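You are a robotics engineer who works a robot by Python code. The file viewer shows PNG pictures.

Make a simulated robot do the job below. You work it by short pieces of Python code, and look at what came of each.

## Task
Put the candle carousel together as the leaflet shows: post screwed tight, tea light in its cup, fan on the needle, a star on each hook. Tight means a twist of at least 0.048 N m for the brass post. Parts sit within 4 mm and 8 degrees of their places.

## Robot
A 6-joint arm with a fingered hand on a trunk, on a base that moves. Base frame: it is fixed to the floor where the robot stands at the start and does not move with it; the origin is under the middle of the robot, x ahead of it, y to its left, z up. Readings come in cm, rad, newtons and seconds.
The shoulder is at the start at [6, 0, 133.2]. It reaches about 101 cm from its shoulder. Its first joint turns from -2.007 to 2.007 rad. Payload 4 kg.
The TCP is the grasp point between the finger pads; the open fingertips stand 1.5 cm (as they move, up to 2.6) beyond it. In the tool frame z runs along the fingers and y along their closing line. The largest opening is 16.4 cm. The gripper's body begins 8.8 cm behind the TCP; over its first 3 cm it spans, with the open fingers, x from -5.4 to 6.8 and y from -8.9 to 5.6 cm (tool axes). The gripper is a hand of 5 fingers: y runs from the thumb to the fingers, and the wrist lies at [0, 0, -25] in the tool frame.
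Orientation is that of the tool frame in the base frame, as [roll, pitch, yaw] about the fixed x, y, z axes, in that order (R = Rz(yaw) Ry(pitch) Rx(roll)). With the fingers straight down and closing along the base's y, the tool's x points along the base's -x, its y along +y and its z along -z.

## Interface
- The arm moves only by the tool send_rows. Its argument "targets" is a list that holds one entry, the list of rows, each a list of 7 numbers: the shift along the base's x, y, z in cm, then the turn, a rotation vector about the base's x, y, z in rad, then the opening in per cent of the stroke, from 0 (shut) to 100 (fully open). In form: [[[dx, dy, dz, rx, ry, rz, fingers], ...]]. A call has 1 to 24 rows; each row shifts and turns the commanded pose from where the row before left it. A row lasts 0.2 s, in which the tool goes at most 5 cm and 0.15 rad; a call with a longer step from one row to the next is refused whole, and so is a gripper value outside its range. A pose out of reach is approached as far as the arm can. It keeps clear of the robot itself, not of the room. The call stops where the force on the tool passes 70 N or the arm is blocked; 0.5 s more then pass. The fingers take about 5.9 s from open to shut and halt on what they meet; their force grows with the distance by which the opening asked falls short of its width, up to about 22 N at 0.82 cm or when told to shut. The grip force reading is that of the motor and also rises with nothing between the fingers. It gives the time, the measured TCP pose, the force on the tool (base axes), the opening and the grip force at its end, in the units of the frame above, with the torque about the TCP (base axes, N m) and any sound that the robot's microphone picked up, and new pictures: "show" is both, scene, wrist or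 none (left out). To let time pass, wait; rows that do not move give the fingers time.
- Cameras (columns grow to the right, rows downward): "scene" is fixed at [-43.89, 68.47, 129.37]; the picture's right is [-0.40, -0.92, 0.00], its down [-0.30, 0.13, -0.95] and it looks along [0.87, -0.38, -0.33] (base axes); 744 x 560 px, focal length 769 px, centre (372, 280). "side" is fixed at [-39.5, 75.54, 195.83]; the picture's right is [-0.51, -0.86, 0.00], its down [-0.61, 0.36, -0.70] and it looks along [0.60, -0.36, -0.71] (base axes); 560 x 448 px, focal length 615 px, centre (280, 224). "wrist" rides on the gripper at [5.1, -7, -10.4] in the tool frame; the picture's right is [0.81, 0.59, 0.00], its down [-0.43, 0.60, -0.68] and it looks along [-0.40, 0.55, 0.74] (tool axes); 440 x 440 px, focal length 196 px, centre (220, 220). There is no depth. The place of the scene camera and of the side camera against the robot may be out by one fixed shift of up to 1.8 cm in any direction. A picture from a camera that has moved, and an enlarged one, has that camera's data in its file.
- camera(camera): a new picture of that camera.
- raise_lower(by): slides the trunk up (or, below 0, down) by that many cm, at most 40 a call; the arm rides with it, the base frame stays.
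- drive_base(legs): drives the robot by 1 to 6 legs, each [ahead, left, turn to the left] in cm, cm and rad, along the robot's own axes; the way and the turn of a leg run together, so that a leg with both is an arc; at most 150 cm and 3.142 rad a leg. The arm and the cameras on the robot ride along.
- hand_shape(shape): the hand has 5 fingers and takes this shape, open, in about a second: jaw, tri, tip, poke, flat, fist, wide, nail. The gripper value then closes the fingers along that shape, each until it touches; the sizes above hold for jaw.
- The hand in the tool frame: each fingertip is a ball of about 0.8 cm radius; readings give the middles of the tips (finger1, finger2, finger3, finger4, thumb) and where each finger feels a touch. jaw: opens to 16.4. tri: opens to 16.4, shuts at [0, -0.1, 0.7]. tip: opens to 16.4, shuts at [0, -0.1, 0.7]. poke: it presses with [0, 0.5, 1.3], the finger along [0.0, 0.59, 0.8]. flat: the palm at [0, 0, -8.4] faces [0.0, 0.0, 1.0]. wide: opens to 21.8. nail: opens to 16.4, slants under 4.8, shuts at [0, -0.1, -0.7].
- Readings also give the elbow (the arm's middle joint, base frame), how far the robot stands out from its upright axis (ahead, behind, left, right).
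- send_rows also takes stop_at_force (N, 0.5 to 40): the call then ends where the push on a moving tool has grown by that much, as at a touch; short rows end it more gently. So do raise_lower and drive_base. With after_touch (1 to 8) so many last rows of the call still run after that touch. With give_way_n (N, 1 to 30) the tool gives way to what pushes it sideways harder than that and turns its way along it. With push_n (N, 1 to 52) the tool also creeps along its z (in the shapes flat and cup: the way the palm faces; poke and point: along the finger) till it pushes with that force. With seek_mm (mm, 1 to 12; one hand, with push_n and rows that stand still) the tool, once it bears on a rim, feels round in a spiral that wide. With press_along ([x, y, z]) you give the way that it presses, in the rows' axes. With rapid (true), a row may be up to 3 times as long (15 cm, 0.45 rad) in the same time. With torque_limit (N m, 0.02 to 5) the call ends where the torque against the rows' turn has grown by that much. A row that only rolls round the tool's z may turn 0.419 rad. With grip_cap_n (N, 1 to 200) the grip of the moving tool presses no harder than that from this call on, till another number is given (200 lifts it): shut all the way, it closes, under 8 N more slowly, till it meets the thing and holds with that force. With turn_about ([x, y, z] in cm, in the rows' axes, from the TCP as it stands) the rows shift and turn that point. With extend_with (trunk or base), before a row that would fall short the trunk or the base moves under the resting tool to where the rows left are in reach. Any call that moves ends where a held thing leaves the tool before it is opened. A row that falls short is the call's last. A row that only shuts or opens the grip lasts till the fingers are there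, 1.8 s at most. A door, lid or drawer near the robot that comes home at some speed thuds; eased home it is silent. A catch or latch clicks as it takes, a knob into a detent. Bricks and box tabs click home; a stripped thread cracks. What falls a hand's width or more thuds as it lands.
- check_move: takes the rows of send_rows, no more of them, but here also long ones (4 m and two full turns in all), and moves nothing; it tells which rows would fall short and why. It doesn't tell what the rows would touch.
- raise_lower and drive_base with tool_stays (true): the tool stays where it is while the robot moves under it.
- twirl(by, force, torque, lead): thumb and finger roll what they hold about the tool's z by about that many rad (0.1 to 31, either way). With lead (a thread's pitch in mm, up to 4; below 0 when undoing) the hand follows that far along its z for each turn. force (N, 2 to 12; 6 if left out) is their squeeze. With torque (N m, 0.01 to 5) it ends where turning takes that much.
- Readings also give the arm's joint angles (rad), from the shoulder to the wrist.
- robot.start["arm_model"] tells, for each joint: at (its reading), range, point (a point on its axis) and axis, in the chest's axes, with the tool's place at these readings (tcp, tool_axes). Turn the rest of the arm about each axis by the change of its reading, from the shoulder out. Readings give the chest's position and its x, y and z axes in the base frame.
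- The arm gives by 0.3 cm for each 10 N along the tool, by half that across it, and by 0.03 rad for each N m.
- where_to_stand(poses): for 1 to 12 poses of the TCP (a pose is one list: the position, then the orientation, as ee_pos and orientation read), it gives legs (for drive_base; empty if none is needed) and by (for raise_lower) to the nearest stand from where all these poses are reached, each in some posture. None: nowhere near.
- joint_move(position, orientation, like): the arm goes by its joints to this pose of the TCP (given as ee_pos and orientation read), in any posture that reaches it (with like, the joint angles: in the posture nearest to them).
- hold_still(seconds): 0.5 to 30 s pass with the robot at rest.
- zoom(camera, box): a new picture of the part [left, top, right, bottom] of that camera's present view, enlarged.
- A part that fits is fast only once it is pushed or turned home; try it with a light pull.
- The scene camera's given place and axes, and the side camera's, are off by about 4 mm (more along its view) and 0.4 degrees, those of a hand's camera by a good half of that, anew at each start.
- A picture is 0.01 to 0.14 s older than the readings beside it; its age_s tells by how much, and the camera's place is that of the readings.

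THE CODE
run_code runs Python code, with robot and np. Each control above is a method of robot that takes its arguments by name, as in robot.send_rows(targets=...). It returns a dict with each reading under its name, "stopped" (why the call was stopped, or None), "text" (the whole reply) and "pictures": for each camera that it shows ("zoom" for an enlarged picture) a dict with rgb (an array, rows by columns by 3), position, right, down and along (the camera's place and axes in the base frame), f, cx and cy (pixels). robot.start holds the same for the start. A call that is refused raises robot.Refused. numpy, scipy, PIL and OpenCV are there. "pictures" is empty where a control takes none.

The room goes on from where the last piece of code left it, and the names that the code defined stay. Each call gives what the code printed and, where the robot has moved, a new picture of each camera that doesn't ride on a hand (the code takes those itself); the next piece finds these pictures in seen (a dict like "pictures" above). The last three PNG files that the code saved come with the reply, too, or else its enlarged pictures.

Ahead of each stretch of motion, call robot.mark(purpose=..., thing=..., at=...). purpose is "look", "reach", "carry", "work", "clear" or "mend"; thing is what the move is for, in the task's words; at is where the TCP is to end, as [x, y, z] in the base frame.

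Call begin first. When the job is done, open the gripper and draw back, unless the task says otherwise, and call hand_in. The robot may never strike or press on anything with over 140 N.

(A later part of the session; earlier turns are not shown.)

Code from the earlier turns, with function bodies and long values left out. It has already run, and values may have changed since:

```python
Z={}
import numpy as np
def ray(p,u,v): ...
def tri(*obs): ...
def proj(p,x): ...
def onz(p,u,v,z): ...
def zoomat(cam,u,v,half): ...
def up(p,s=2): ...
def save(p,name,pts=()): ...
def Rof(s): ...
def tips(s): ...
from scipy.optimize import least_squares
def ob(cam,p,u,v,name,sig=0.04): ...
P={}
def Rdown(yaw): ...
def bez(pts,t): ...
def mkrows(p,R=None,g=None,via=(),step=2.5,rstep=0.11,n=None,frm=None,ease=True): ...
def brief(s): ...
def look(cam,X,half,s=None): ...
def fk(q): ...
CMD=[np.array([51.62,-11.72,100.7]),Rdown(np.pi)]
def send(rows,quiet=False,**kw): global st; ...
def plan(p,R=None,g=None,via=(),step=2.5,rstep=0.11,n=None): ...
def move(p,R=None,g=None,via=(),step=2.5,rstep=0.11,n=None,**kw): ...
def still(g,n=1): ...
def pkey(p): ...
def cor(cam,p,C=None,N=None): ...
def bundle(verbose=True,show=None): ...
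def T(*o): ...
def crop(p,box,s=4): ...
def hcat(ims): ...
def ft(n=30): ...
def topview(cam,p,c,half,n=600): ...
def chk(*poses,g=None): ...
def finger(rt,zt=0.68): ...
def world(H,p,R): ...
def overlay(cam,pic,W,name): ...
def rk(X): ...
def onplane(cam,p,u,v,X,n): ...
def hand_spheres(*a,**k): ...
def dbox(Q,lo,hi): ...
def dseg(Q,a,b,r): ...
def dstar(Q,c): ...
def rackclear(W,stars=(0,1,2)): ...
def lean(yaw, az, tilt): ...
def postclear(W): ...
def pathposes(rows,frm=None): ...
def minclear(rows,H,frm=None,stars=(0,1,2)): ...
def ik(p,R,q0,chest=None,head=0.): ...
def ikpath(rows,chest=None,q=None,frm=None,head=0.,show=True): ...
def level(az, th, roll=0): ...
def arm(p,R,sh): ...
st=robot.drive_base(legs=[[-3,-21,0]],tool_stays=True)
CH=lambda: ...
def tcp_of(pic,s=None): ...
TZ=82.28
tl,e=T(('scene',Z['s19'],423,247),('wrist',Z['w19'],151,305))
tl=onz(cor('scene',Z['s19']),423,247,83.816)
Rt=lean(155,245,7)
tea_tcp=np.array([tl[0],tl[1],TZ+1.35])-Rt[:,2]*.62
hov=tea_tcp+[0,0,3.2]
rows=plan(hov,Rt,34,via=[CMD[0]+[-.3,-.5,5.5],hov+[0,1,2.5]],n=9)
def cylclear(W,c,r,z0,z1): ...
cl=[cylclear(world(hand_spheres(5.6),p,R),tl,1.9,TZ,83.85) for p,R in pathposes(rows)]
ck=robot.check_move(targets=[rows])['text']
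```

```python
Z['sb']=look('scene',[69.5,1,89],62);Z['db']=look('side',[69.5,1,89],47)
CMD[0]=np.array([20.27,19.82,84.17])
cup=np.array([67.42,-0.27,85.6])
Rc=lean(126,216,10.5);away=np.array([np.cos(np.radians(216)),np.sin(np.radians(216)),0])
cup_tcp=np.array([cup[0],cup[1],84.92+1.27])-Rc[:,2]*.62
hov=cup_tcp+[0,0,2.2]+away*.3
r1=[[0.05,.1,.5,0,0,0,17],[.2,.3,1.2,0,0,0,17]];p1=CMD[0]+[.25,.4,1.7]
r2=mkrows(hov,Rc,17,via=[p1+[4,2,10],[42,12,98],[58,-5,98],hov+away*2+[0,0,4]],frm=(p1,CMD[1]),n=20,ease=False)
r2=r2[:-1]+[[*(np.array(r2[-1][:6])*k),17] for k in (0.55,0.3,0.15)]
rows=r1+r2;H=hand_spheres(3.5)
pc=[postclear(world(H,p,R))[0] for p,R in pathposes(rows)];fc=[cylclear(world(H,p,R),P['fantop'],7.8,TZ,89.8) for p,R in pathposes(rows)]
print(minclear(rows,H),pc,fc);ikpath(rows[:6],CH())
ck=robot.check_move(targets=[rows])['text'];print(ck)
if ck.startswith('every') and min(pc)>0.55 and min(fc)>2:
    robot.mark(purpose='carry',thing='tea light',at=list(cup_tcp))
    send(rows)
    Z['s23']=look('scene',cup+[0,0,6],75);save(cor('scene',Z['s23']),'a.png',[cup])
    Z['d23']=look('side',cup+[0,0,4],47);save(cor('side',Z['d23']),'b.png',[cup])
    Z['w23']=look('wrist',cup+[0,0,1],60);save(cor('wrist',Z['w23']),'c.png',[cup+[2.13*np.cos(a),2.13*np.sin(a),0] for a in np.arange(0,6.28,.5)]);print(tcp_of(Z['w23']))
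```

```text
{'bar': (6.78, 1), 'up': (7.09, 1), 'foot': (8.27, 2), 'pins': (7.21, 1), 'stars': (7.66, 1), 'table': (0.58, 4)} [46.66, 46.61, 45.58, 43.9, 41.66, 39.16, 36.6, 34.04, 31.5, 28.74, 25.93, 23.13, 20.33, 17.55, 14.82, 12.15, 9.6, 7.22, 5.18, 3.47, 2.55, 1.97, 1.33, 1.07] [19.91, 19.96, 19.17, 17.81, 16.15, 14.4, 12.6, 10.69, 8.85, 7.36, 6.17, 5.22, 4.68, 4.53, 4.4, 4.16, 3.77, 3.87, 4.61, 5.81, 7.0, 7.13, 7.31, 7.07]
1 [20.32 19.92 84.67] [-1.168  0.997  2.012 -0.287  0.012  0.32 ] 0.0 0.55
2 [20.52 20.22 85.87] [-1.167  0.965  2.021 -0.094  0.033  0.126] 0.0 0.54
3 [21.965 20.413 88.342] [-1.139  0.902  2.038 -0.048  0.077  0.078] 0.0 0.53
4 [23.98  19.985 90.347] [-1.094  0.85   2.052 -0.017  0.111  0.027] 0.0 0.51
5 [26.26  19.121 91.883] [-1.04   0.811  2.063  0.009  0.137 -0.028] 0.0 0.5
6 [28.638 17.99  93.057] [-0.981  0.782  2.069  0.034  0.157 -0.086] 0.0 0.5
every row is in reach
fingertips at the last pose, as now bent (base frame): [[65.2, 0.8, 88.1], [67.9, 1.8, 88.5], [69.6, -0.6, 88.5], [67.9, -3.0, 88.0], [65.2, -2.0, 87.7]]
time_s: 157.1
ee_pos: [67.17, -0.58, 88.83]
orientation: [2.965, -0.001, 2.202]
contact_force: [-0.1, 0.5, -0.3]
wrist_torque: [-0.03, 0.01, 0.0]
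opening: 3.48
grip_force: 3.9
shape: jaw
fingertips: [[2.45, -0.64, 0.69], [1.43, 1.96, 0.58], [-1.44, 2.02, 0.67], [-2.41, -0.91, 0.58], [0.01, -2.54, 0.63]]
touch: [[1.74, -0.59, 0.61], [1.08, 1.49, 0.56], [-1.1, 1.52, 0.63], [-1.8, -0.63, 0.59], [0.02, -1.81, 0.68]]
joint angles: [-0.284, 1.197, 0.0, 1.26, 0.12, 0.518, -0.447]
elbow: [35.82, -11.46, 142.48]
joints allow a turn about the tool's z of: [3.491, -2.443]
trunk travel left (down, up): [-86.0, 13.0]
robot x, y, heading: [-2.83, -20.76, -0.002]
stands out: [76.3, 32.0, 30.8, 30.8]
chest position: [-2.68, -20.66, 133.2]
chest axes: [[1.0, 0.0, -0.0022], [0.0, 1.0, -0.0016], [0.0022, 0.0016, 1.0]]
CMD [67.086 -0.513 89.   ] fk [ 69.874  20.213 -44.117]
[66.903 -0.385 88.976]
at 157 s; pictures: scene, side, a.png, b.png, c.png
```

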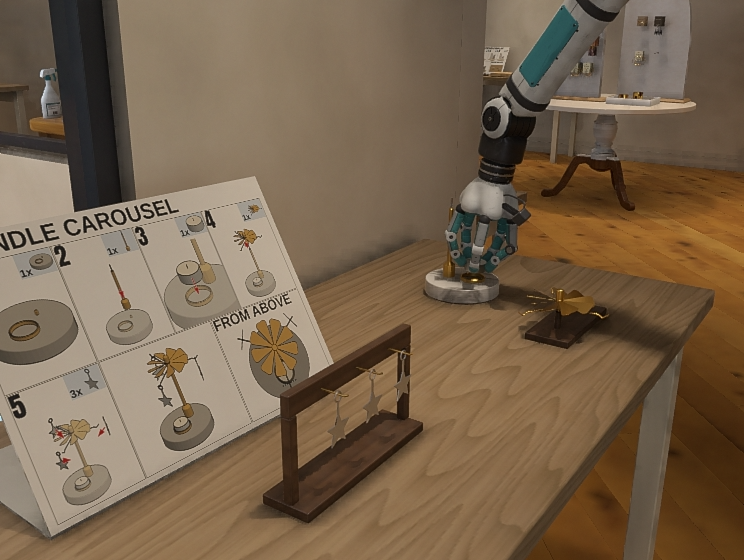

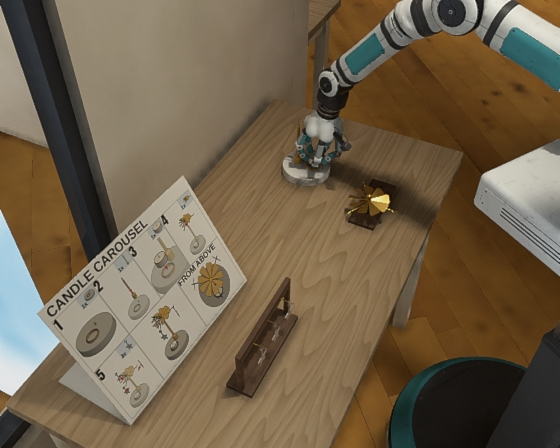

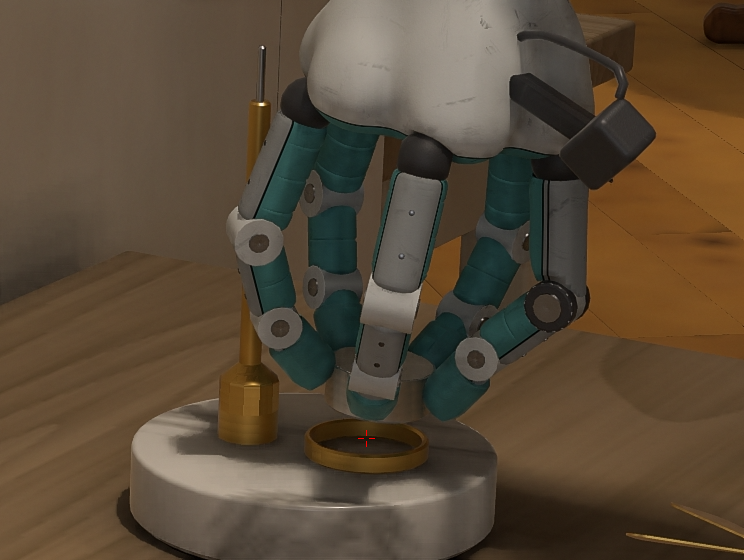

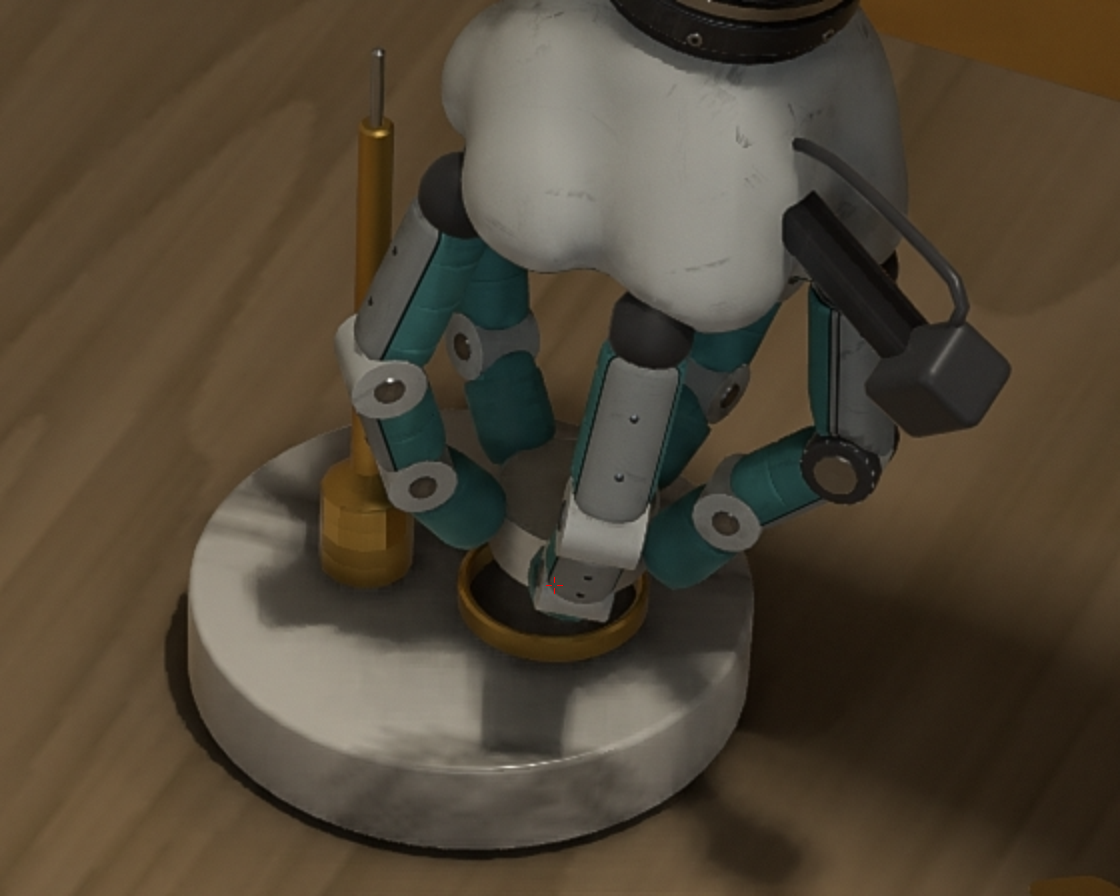

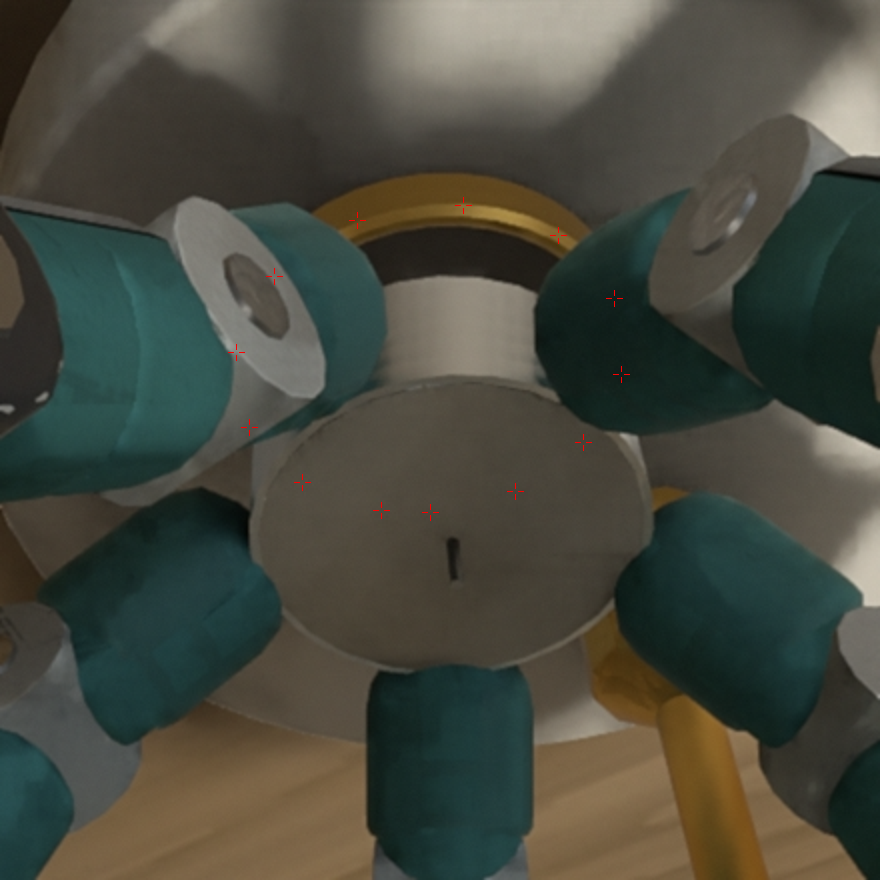

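```python
Z['s23b']=look('scene',cup+[0,0,1],62);hcat([crop(Z['s23b'],(280,190,470,360),5)]).save('a.png')
Z['w23b']=look('wrist',[71.15,2.43,92],60);save(cor('wrist',Z['w23b']),'b.png',[P['cone10'],P['ptop10'],[71.15,2.43,92]])
print(T(('wrist',Z['w23'],453,541),('scene',Z['s23'],380,361)))
for z in(88.5,88.6,88.7):print(onz(cor('wrist',Z['w23']),453,541,z))
print('cup',T(('scene',Z['s23'],367,439),('side',Z['d23'],553.5,586)),onz(cor('scene',Z['s23']),367,439,85.55),onz(cor('side',Z['d23']),553.5,586,85.55))
print('needle',T(('scene',Z['s23'],263,46),('side',Z['d23'],378,48)),onz(cor('side',Z['d23']),378,48,99.39))
def circfit(cam,p,uvs,z,r,c0):
    Q=np.array([onz(cor(cam,p),u,v,z)[:2] for u,v in uvs]);s=least_squares(lambda c:np.linalg.norm(Q-c,axis=1)-r,np.array(c0[:2],float));return s.x,s.fun
print('cup inner edge',circfit('wrist',Z['w23'],[(358,246),(400,230),(450,226),(510,236),(557,259)],85.55,2.02,cup))
print('tea bottom edge',circfit('wrist',Z['w23'],[(386,286),(420,277),(450,275),(500,280),(535,293)],87.05,1.9,cup),P['cup'])
```

```text
(array([66.908, -0.368, 88.627]), [0.02, 0.02])
[67.018 -0.363 88.5  ]
[66.913 -0.376 88.6  ]
[66.807 -0.389 88.7  ]
cup (array([67.421, -0.269, 85.581]), [0.01, 0.01]) [67.5   -0.331 85.55 ] [67.456 -0.279 85.55 ]
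needle (array([71.253,  2.421, 99.363]), [0.01, 0.01]) [71.226  2.453 99.39 ]
cup inner edge (array([67.598, -0.247]), array([-0.019,  0.016,  0.008, -0.001, -0.008]))
tea bottom edge (array([66.968, -0.377]), array([-0.016,  0.009,  0.009,  0.009, -0.013])) [68.183 -0.969 85.539]
at 157 s; pictures: a.png, b.png
```

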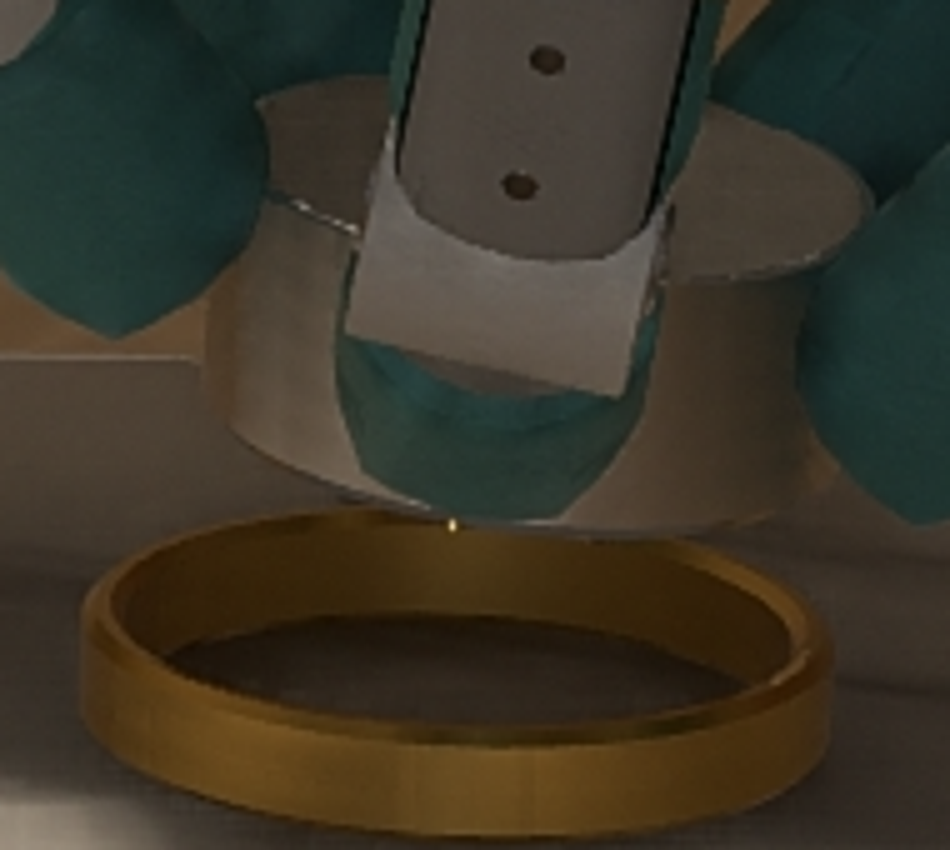

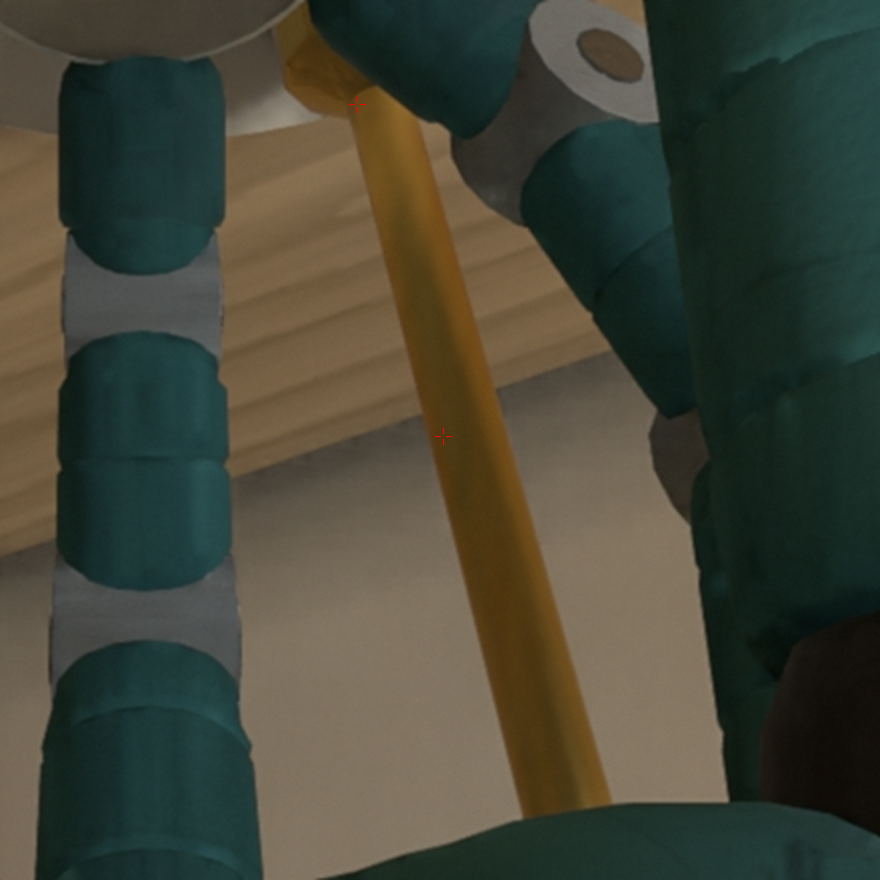

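```python
send([[.24,.065,-.6,0,0,0,17]]*2)
Z['s24']=look('scene',cup+[0,0,1],62);hcat([crop(Z['s24'],(280,190,470,360),5)]).save('a.png')
Z['w24']=look('wrist',cup+[0,0,1],60);save(cor('wrist',Z['w24']),'c.png',[cup+[2.13*np.cos(a),2.13*np.sin(a),0] for a in np.arange(0,6.28,.5)]);print(tcp_of(Z['w24']))
Z['d24']=look('side',cup+[0,0,4],47);save(cor('side',Z['d24']),'b.png',[cup])
```

```text
time_s: 157.9
ee_pos: [67.61, -0.47, 87.65]
orientation: [2.965, -0.001, 2.202]
contact_force: [-0.4, -0.1, -0.5]
wrist_torque: [-0.01, 0.02, 0.02]
opening: 3.48
grip_force: 3.5
shape: jaw
fingertips: [[2.45, -0.64, 0.69], [1.43, 1.96, 0.58], [-1.44, 2.02, 0.67], [-2.41, -0.91, 0.58], [0.01, -2.54, 0.63]]
touch: [[1.68, -0.59, 0.6], [1.1, 1.52, 0.58], [-1.09, 1.46, 0.61], [-1.82, -0.66, 0.66], [-0.01, -1.89, 0.72]]
joint angles: [-0.283, 1.236, 0.0, 1.218, 0.12, 0.524, -0.447]
elbow: [36.5, -11.32, 141.28]
joints allow a turn about the tool's z of: [3.316, -2.443]
trunk travel left (down, up): [-86.0, 13.0]
robot x, y, heading: [-2.83, -20.76, -0.002]
stands out: [76.8, 32.0, 30.8, 30.8]
chest position: [-2.67, -20.65, 133.2]
chest axes: [[1.0, 0.0, -0.0023], [0.0, 1.0, -0.0016], [0.0023, 0.0016, 1.0]]
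CMD [67.566 -0.383 87.8  ] fk [ 70.225  20.261 -45.385]
[67.503 -0.315 87.756]
at 158 s; pictures: scene, side, a.png, c.png, b.png
```

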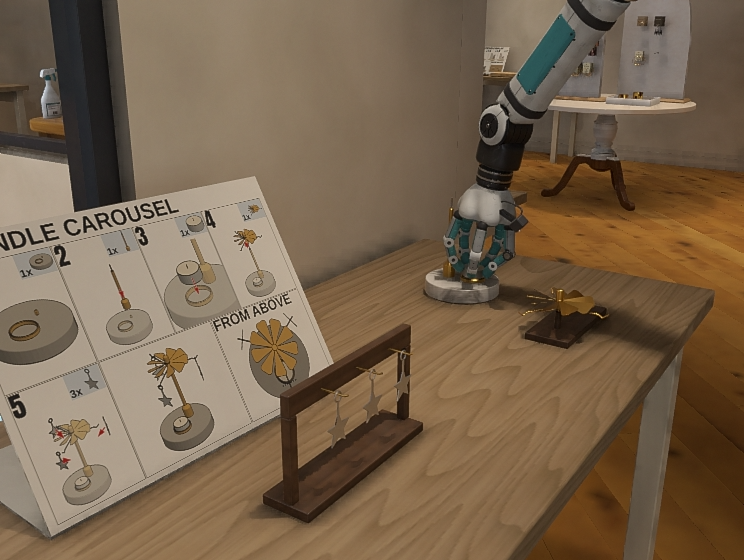

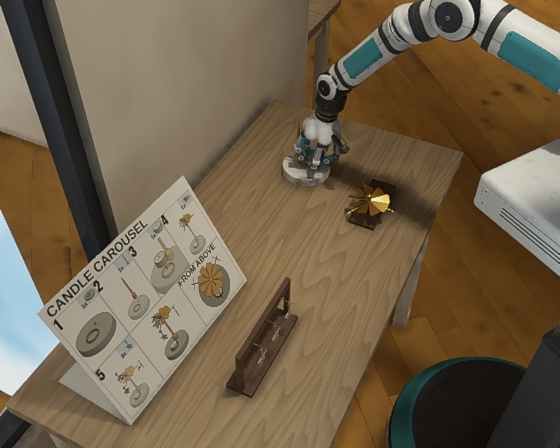

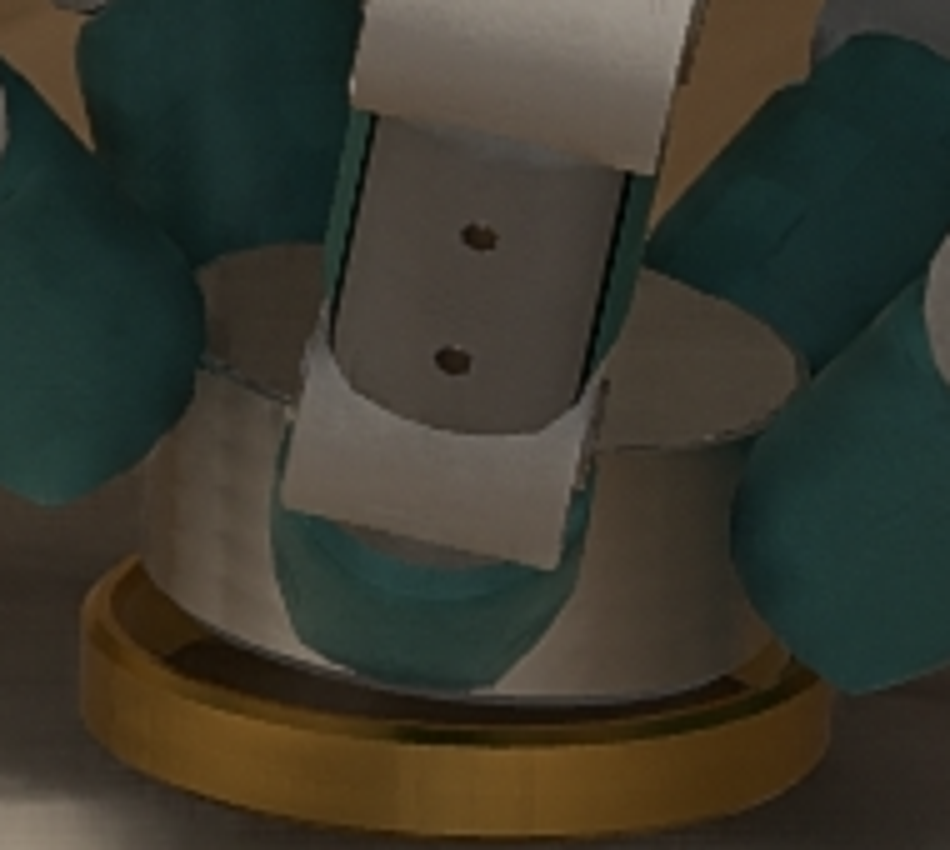

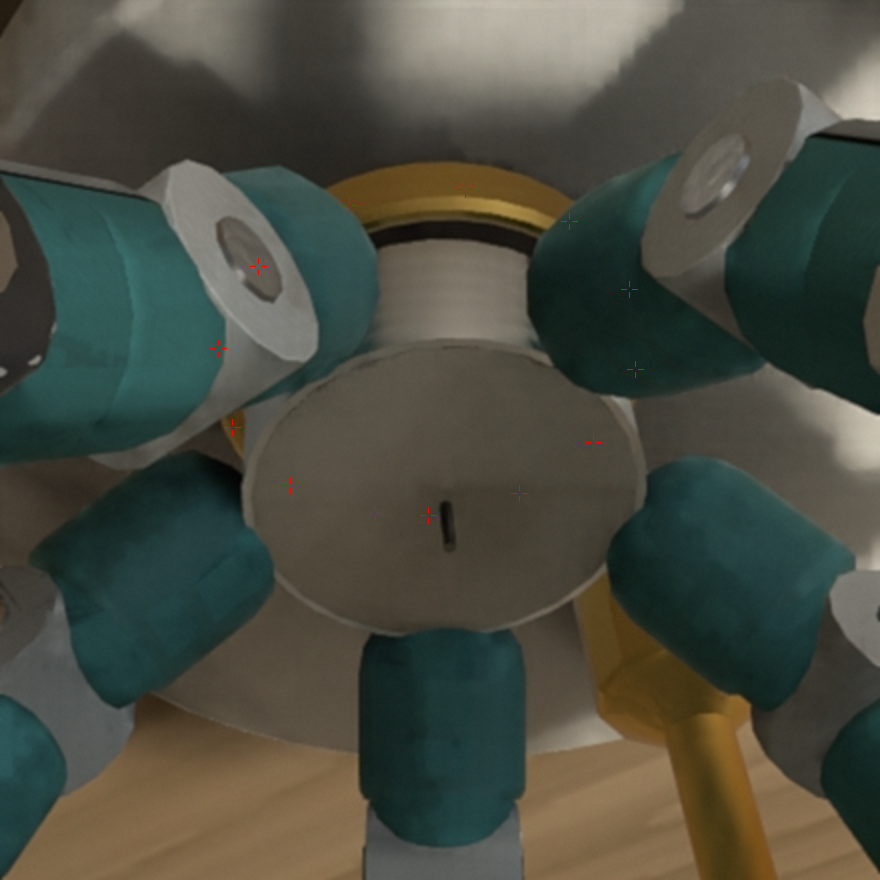

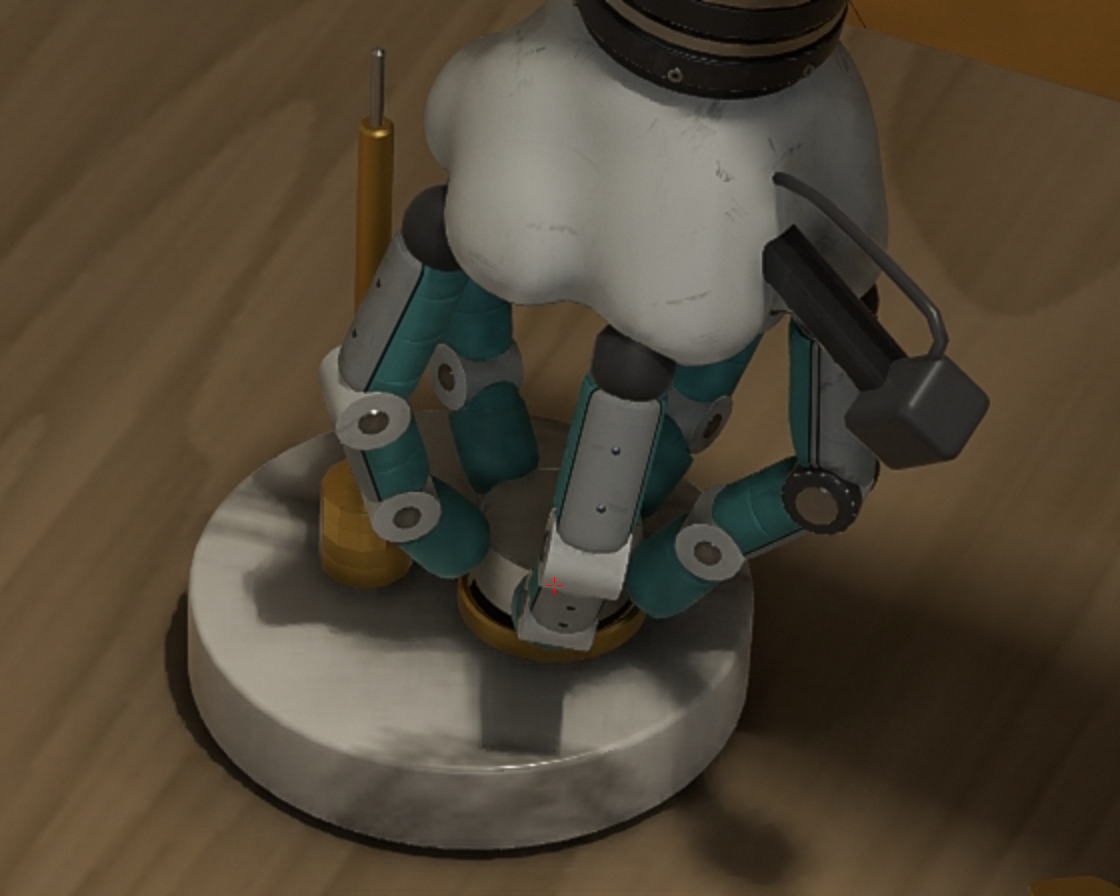

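```python
c0=CMD[0].copy();Rk=CMD[1].copy()
send([[0,0,-.1,0,0,0,17]]*7,stop_at_force=2.5)
Z['s25']=look('scene',cup+[0,0,1],62);hcat([crop(Z['s25'],(280,190,470,360),5)]).save('a.png')
Z['w25']=look('wrist',cup+[0,0,1],60);save(cor('wrist',Z['w25']),'c.png');print(tcp_of(Z['w25']))
```

```text
time_s: 160.1
ee_pos: [67.62, -0.59, 87.12]
orientation: [2.967, -0.001, 2.202]
contact_force: [-0.4, -0.6, 1.1]
wrist_torque: [-0.04, 0.01, 0.02]
opening: 3.52
grip_force: 4.1
shape: jaw
fingertips: [[2.3, -0.69, 0.51], [1.51, 1.94, 0.61], [-1.52, 2.0, 0.66], [-2.39, -0.81, 0.63], [-0.01, -2.54, 0.6]]
touch: [[1.7, -0.6, 0.65], [1.08, 1.51, 0.62], [-1.12, 1.54, 0.59], [-1.81, -0.56, 0.61], [0.04, -2.0, 0.79]]
joint angles: [-0.283, 1.248, 0.0, 1.208, 0.12, 0.522, -0.445]
elbow: [36.09, -11.31, 140.46]
joints allow a turn about the tool's z of: [3.491, -2.443]
trunk travel left (down, up): [-86.0, 13.0]
robot x, y, heading: [-2.83, -20.76, -0.002]
stands out: [76.8, 32.0, 30.8, 30.8]
chest position: [-2.7, -20.66, 133.2]
chest axes: [[1.0, 0.0, -0.0021], [0.0, 1.0, -0.0016], [0.0021, 0.0016, 1.0]]
stopped in row 7: the force on the tool changed by as much as was asked; the commanded pose now lies on the row's line, as far along as the tool got
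CMD [67.62 -0.59 87.12] fk [ 70.26   20.265 -45.859]
[67.478 -0.436 87.229]
at 160 s; pictures: scene, side, a.png, c.png
```

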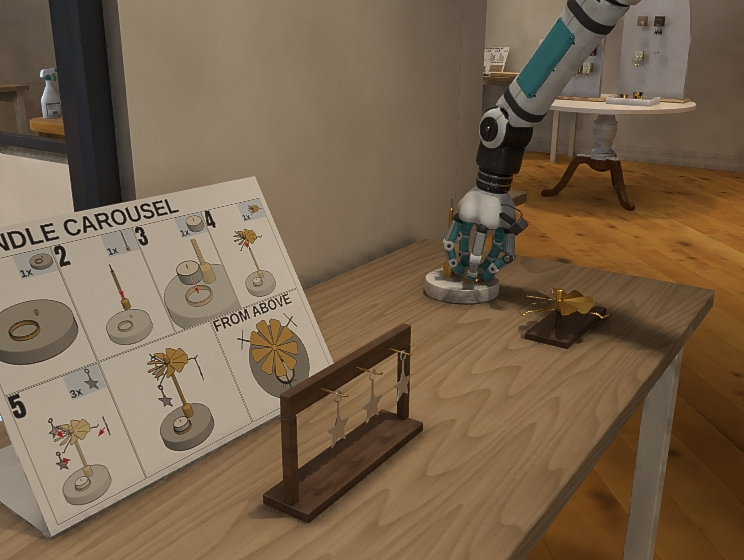

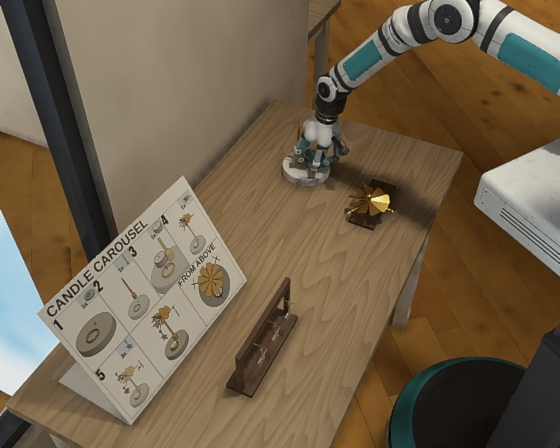

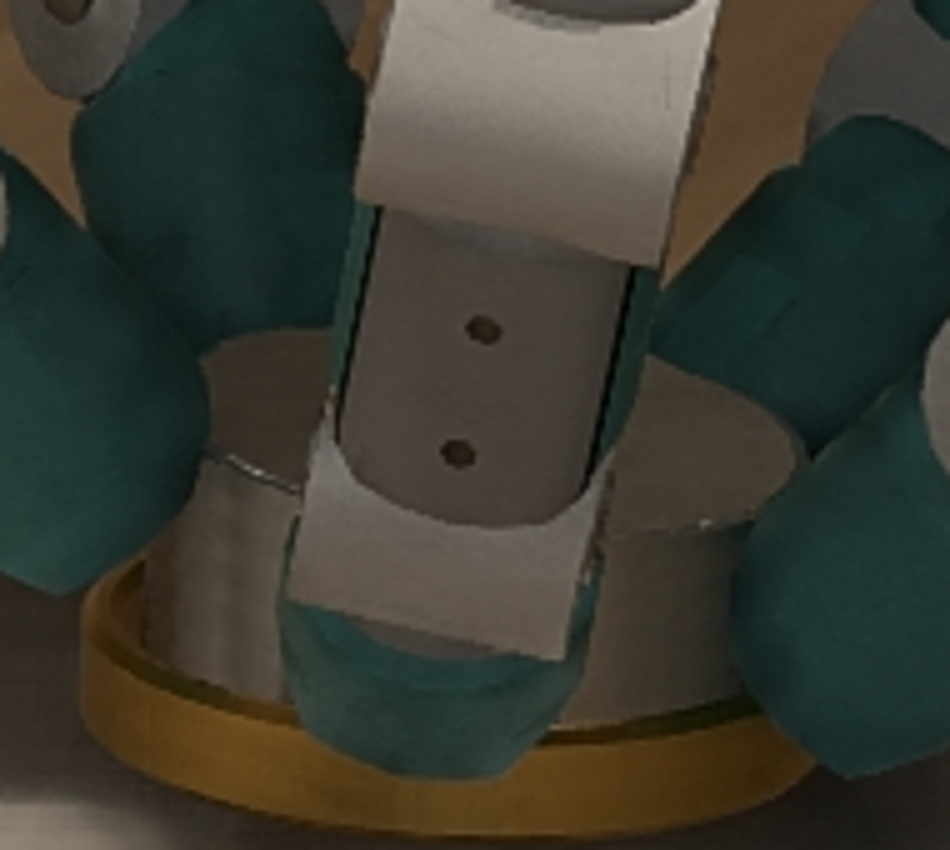

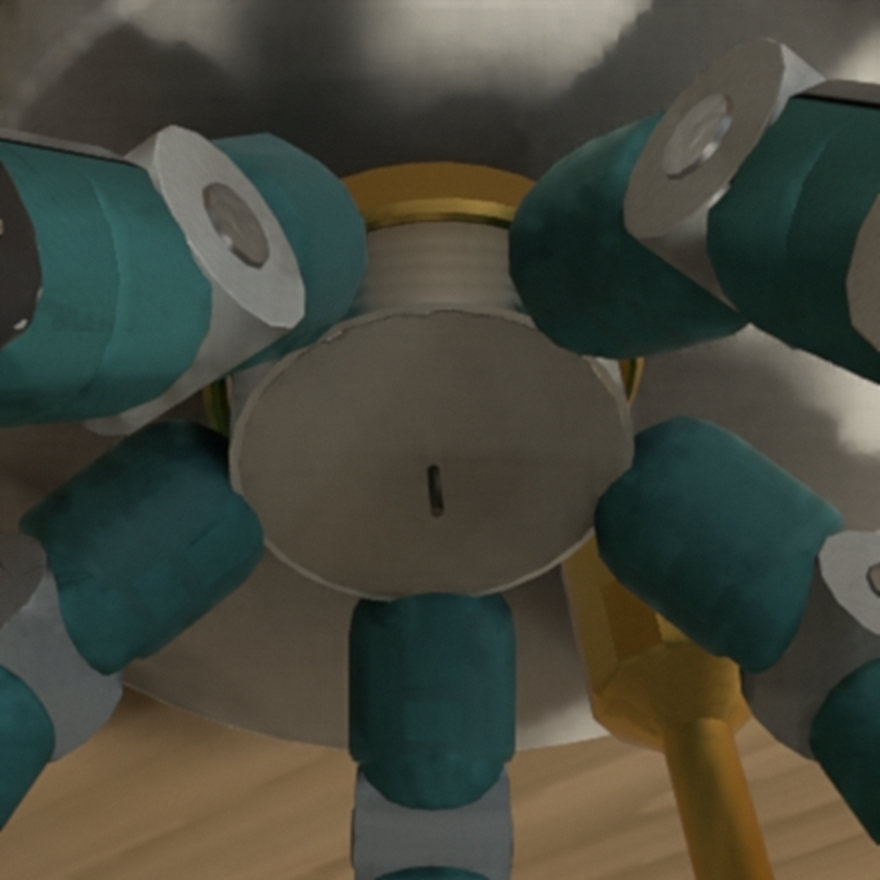

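```python
CMD[0]=np.array([67.56,-0.42,87.25]);CMD[1]=Rk
robot.mark(purpose='clear',thing='tea light',at=list(CMD[0]+[-.8,-.6,3.5]))
r1=[[*(away[:2]*k*.25),k,0,0,0,28] for k in(.4,.9,1.4)]
send(still(28,2)+r1,quiet=True)
fan_tcp=np.array([46.11,-2.95,89.1+.66])
robot.mark(purpose='reach',thing='fan',at=list(fan_tcp))
hov=fan_tcp+[0,0,3.0]
rows=plan(hov,Rdown(np.radians(129)),17,via=[CMD[0]+away*3+[0,0,6],hov+[3,0,5]],n=11)
H=hand_spheres(4.6)
pc=[postclear(world(H,p,R))[0] for p,R in pathposes(rows)];fc=[cylclear(world(H,p,R),P['fantop'],7.8,TZ,89.8) for p,R in pathposes(rows)];print(pc,fc)
if min(pc)>0.9 and min(fc)>1.2:
    send(rows)
    Z['s26c']=look('scene',cup+[2,1,6],75);save(Z['s26c'],'a.png')
    Z['s26']=look('scene',P['fantop'],62);save(cor('scene',Z['s26']),'b.png',list(tips(st))+[P['fantop']])
    Z['w26']=look('wrist',P['fantop'],100);save(cor('wrist',Z['w26']),'c.png',[P[k] for k in('fantop','h1t','h2t','h3t')]);print(tcp_of(Z['w26']))
```

```text
[2.11, 2.89, 3.95, 5.6, 7.52, 9.66, 11.89, 14.13, 16.23, 17.7, 18.26] [7.43, 7.05, 6.0, 5.04, 4.1, 4.02, 4.16, 3.95, 3.28, 2.22, 1.46]
time_s: 165.0
ee_pos: [46.09, -3.26, 92.69]
orientation: [-3.135, -0.001, 2.249]
contact_force: [1.0, -0.1, 0.6]
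wrist_torque: [-0.01, 0.01, -0.01]
opening: 2.84
grip_force: 0.1
shape: jaw
fingertips: [[1.98, -0.65, 0.63], [1.32, 1.68, 0.63], [-1.36, 1.77, 0.64], [-1.94, -0.66, 0.62], [0.06, -2.24, 0.74]]
joint angles: [-0.389, 0.826, 0.0, 1.955, 0.002, 0.365, -0.29]
elbow: [29.18, -9.82, 154.58]
joints allow a turn about the tool's z of: [3.316, -2.618]
trunk travel left (down, up): [-86.0, 13.0]
robot x, y, heading: [-2.83, -20.76, -0.002]
stands out: [55.7, 32.0, 30.8, 30.8]
chest position: [-2.76, -20.62, 133.25]
chest axes: [[1.0, 0.0, -0.0016], [0.0, 1.0, -0.0017], [0.0016, 0.0017, 1.0]]
CMD [46.11 -2.95 92.76] fk [ 48.821  17.604 -40.34 ]
[45.931 -2.905 92.799]
at 165 s; pictures: scene, side, a.png, b.png, c.png
```

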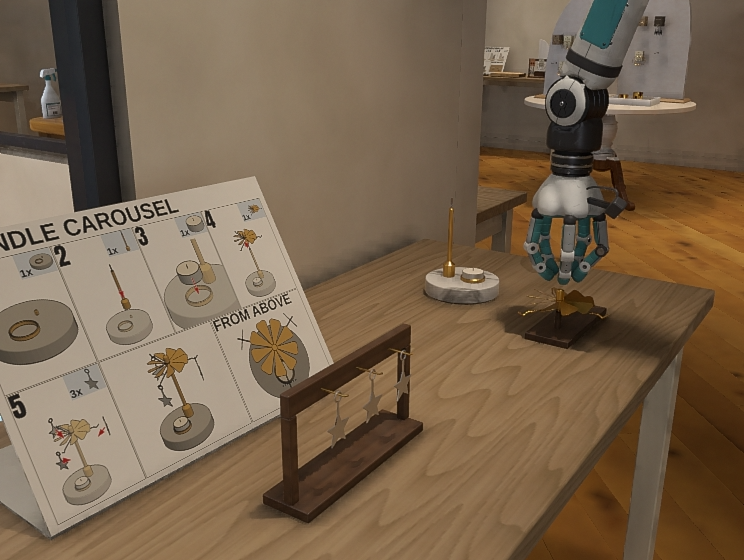

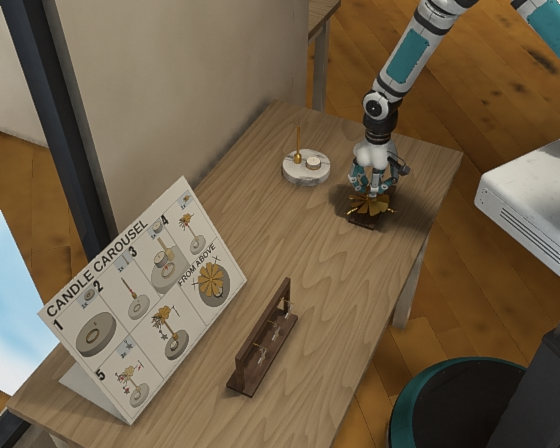

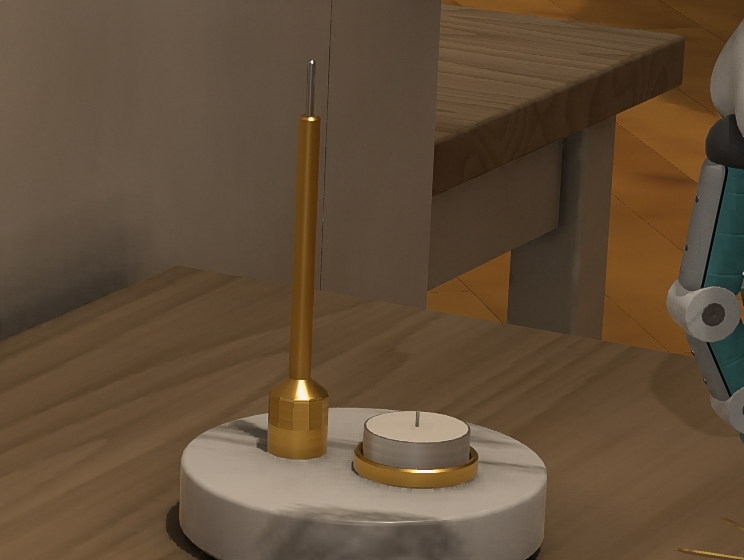

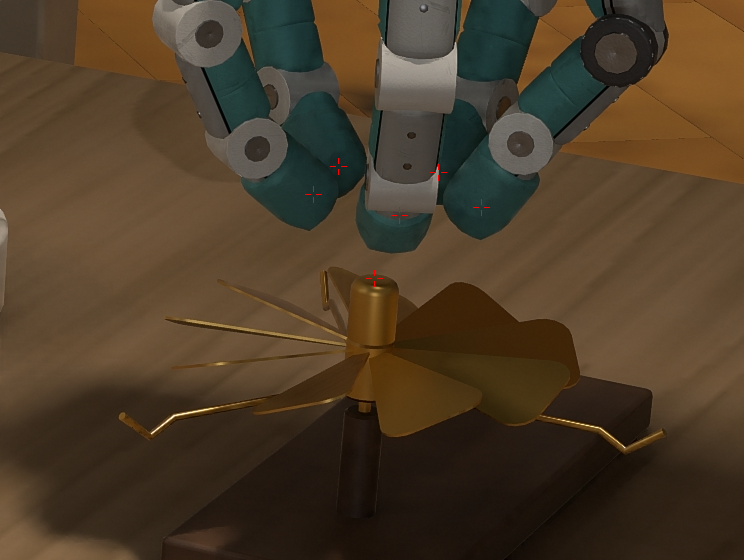

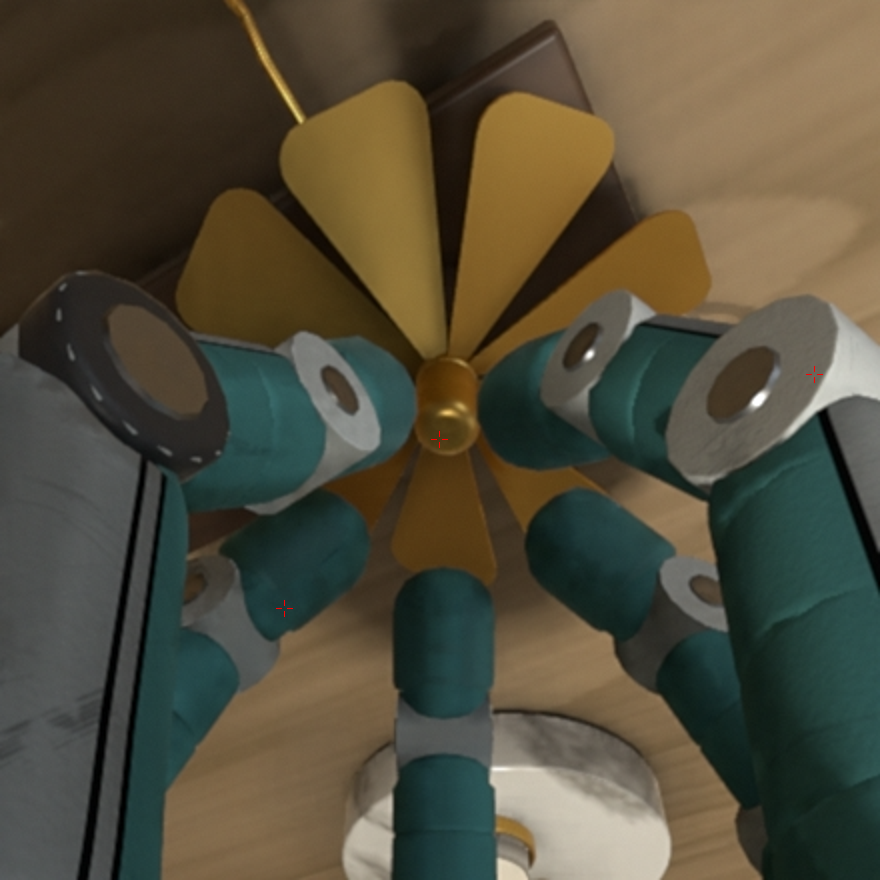

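```python
F0=P['fantop'].copy()
for nm,uvs in(('h1t',[(122,416),(151,436),(174,417),(270,401)]),('h3t',[(663,432),(626,451),(601,430),(545,418)])):
    d=P[nm]-F0;d[2]=0;d/=np.linalg.norm(d);nn=np.cross(d,[0,0,1])
    print(nm,np.degrees(np.arctan2(d[1],d[0])),[(round(float((X-F0)@d),2),round(float(X[2]-F0[2]),2)) for X in[onplane('scene',Z['s26'],*uv,F0,nn) for uv in uvs]])
vd=np.array([.78,-.62,0]);print('hub bottom',onplane('scene',Z['s26'],366,395,F0,vd)-F0,'knob bottom',onplane('scene',Z['s26'],372,340,F0,vd)-F0,'peg top',onplane('scene',Z['s26'],364,411,F0,vd)-F0)
CMD[0]=np.array([46.0,-3.04,92.76])
move(fan_tcp,None,15,n=4)
Z['s27']=look('scene',P['fantop'],62);save(cor('scene',Z['s27']),'b.png',[P['fantop']])
Z['w27']=look('wrist',P['fantop'],50);save(cor('wrist',Z['w27']),'c.png',[P['fantop']]);print(tcp_of(Z['w27']))
```

```text
h1t 92.57474582487423 [(7.68, -2.49), (6.73, -3.18), (6.06, -2.78), (3.06, -2.84)]
h3t -147.56181067321472 [(7.67, -2.51), (6.81, -3.2), (6.14, -2.79), (4.7, -2.78)]
hub bottom [-0.017 -0.022 -3.175] knob bottom [-0.036 -0.046 -1.666] peg top [-0.008 -0.01  -3.617]
time_s: 166.3
ee_pos: [46.16, -3.01, 89.71]
orientation: [-3.135, -0.001, 2.248]
contact_force: [-0.2, -0.1, 0.2]
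wrist_torque: [-0.02, 0.0, -0.01]
opening: 2.36
grip_force: 0.1
shape: jaw
fingertips: [[1.92, -0.68, 0.71], [1.24, 1.63, 0.7], [-1.22, 1.55, 0.63], [-1.83, -0.62, 0.6], [-0.07, -1.99, 0.65]]
joint angles: [-0.393, 0.908, 0.0, 1.913, 0.003, 0.326, -0.288]
elbow: [30.83, -9.5, 151.93]
joints allow a turn about the tool's z of: [3.316, -2.618]
trunk travel left (down, up): [-86.0, 13.0]
robot x, y, heading: [-2.83, -20.76, -0.002]
stands out: [55.6, 32.0, 30.8, 30.8]
chest position: [-2.75, -20.62, 133.25]
chest axes: [[1.0, 0.0, -0.0017], [0.0, 1.0, -0.0017], [0.0017, 0.0017, 1.0]]
CMD [46.11 -2.95 89.76] fk [ 48.871  17.83  -43.438]
[46.081 -2.863 89.709]
at 166 s; pictures: scene, side, b.png, c.png
```

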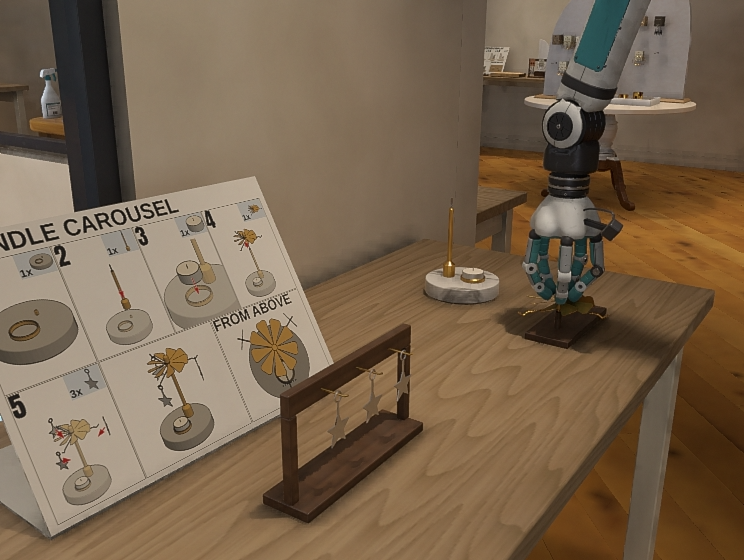

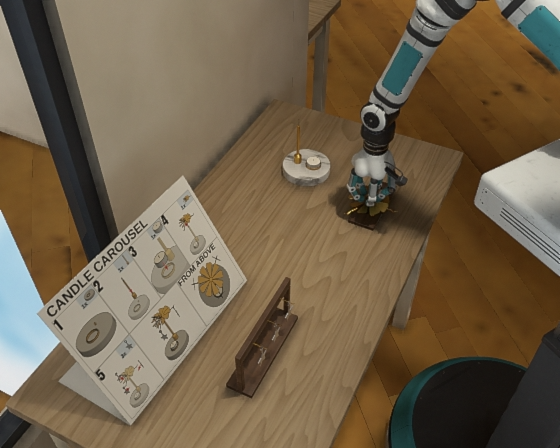

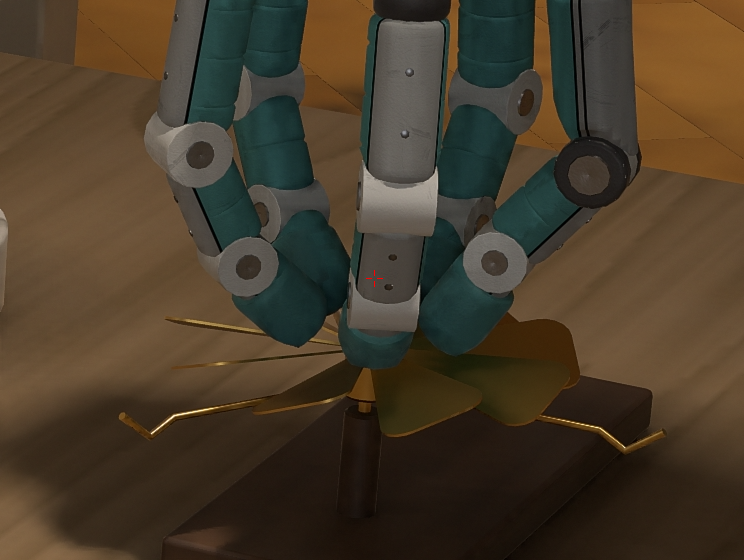

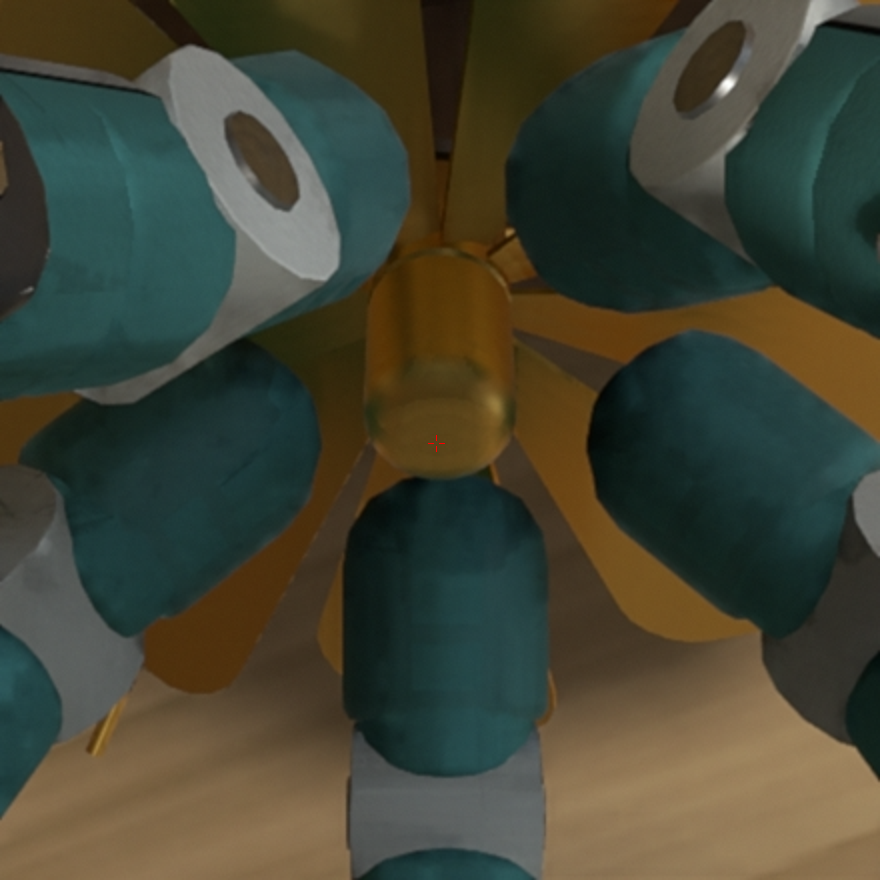

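```python
send([[0,-.07,0,0,0,0,0]]+still(0,3),grip_cap_n=6)
Z['s28']=look('scene',P['fantop'],62);save(cor('scene',Z['s28']),'b.png',[P['fantop']])
Z['w28']=look('wrist',P['fantop'],50);save(cor('wrist',Z['w28']),'c.png',[P['fantop']]);print(tcp_of(Z['w28']))
```

```text
time_s: 168.0
ee_pos: [46.25, -3.08, 89.5]
orientation: [-3.135, -0.001, 2.248]
contact_force: [-1.5, 0.0, 0.2]
mean force: [-0.71, -0.12, 0.0]
wrist_torque: [-0.01, 0.05, -0.01]
opening: 0.63
grip_force: 6.0
shape: jaw
fingertips: [[1.12, -0.23, 0.71], [0.72, 1.0, 0.68], [-0.71, 1.02, 0.73], [-1.18, -0.42, 0.57], [-0.04, -1.09, 0.69]]
touch: [[0.47, -0.08, 0.65], [0.27, 0.56, 0.71], [-0.35, 0.49, 0.69], [-0.59, -0.22, 0.68], [0.01, -0.48, 0.73]]
joint angles: [-0.391, 0.909, 0.0, 1.911, 0.003, 0.326, -0.29]
elbow: [30.88, -9.75, 151.72]
joints allow a turn about the tool's z of: [3.316, -2.618]
trunk travel left (down, up): [-86.0, 13.0]
robot x, y, heading: [-2.83, -20.76, -0.002]
stands out: [55.1, 32.0, 30.8, 30.8]
chest position: [-2.77, -20.62, 133.25]
chest axes: [[1.0, 0.0001, -0.0016], [-0.0001, 1.0, -0.0017], [0.0016, 0.0017, 1.0]]
CMD [46.11 -3.02 89.76] fk [ 48.981  17.775 -43.452]
[46.161 -2.953 89.639]
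at 168 s; pictures: scene, side, b.png, c.png
```

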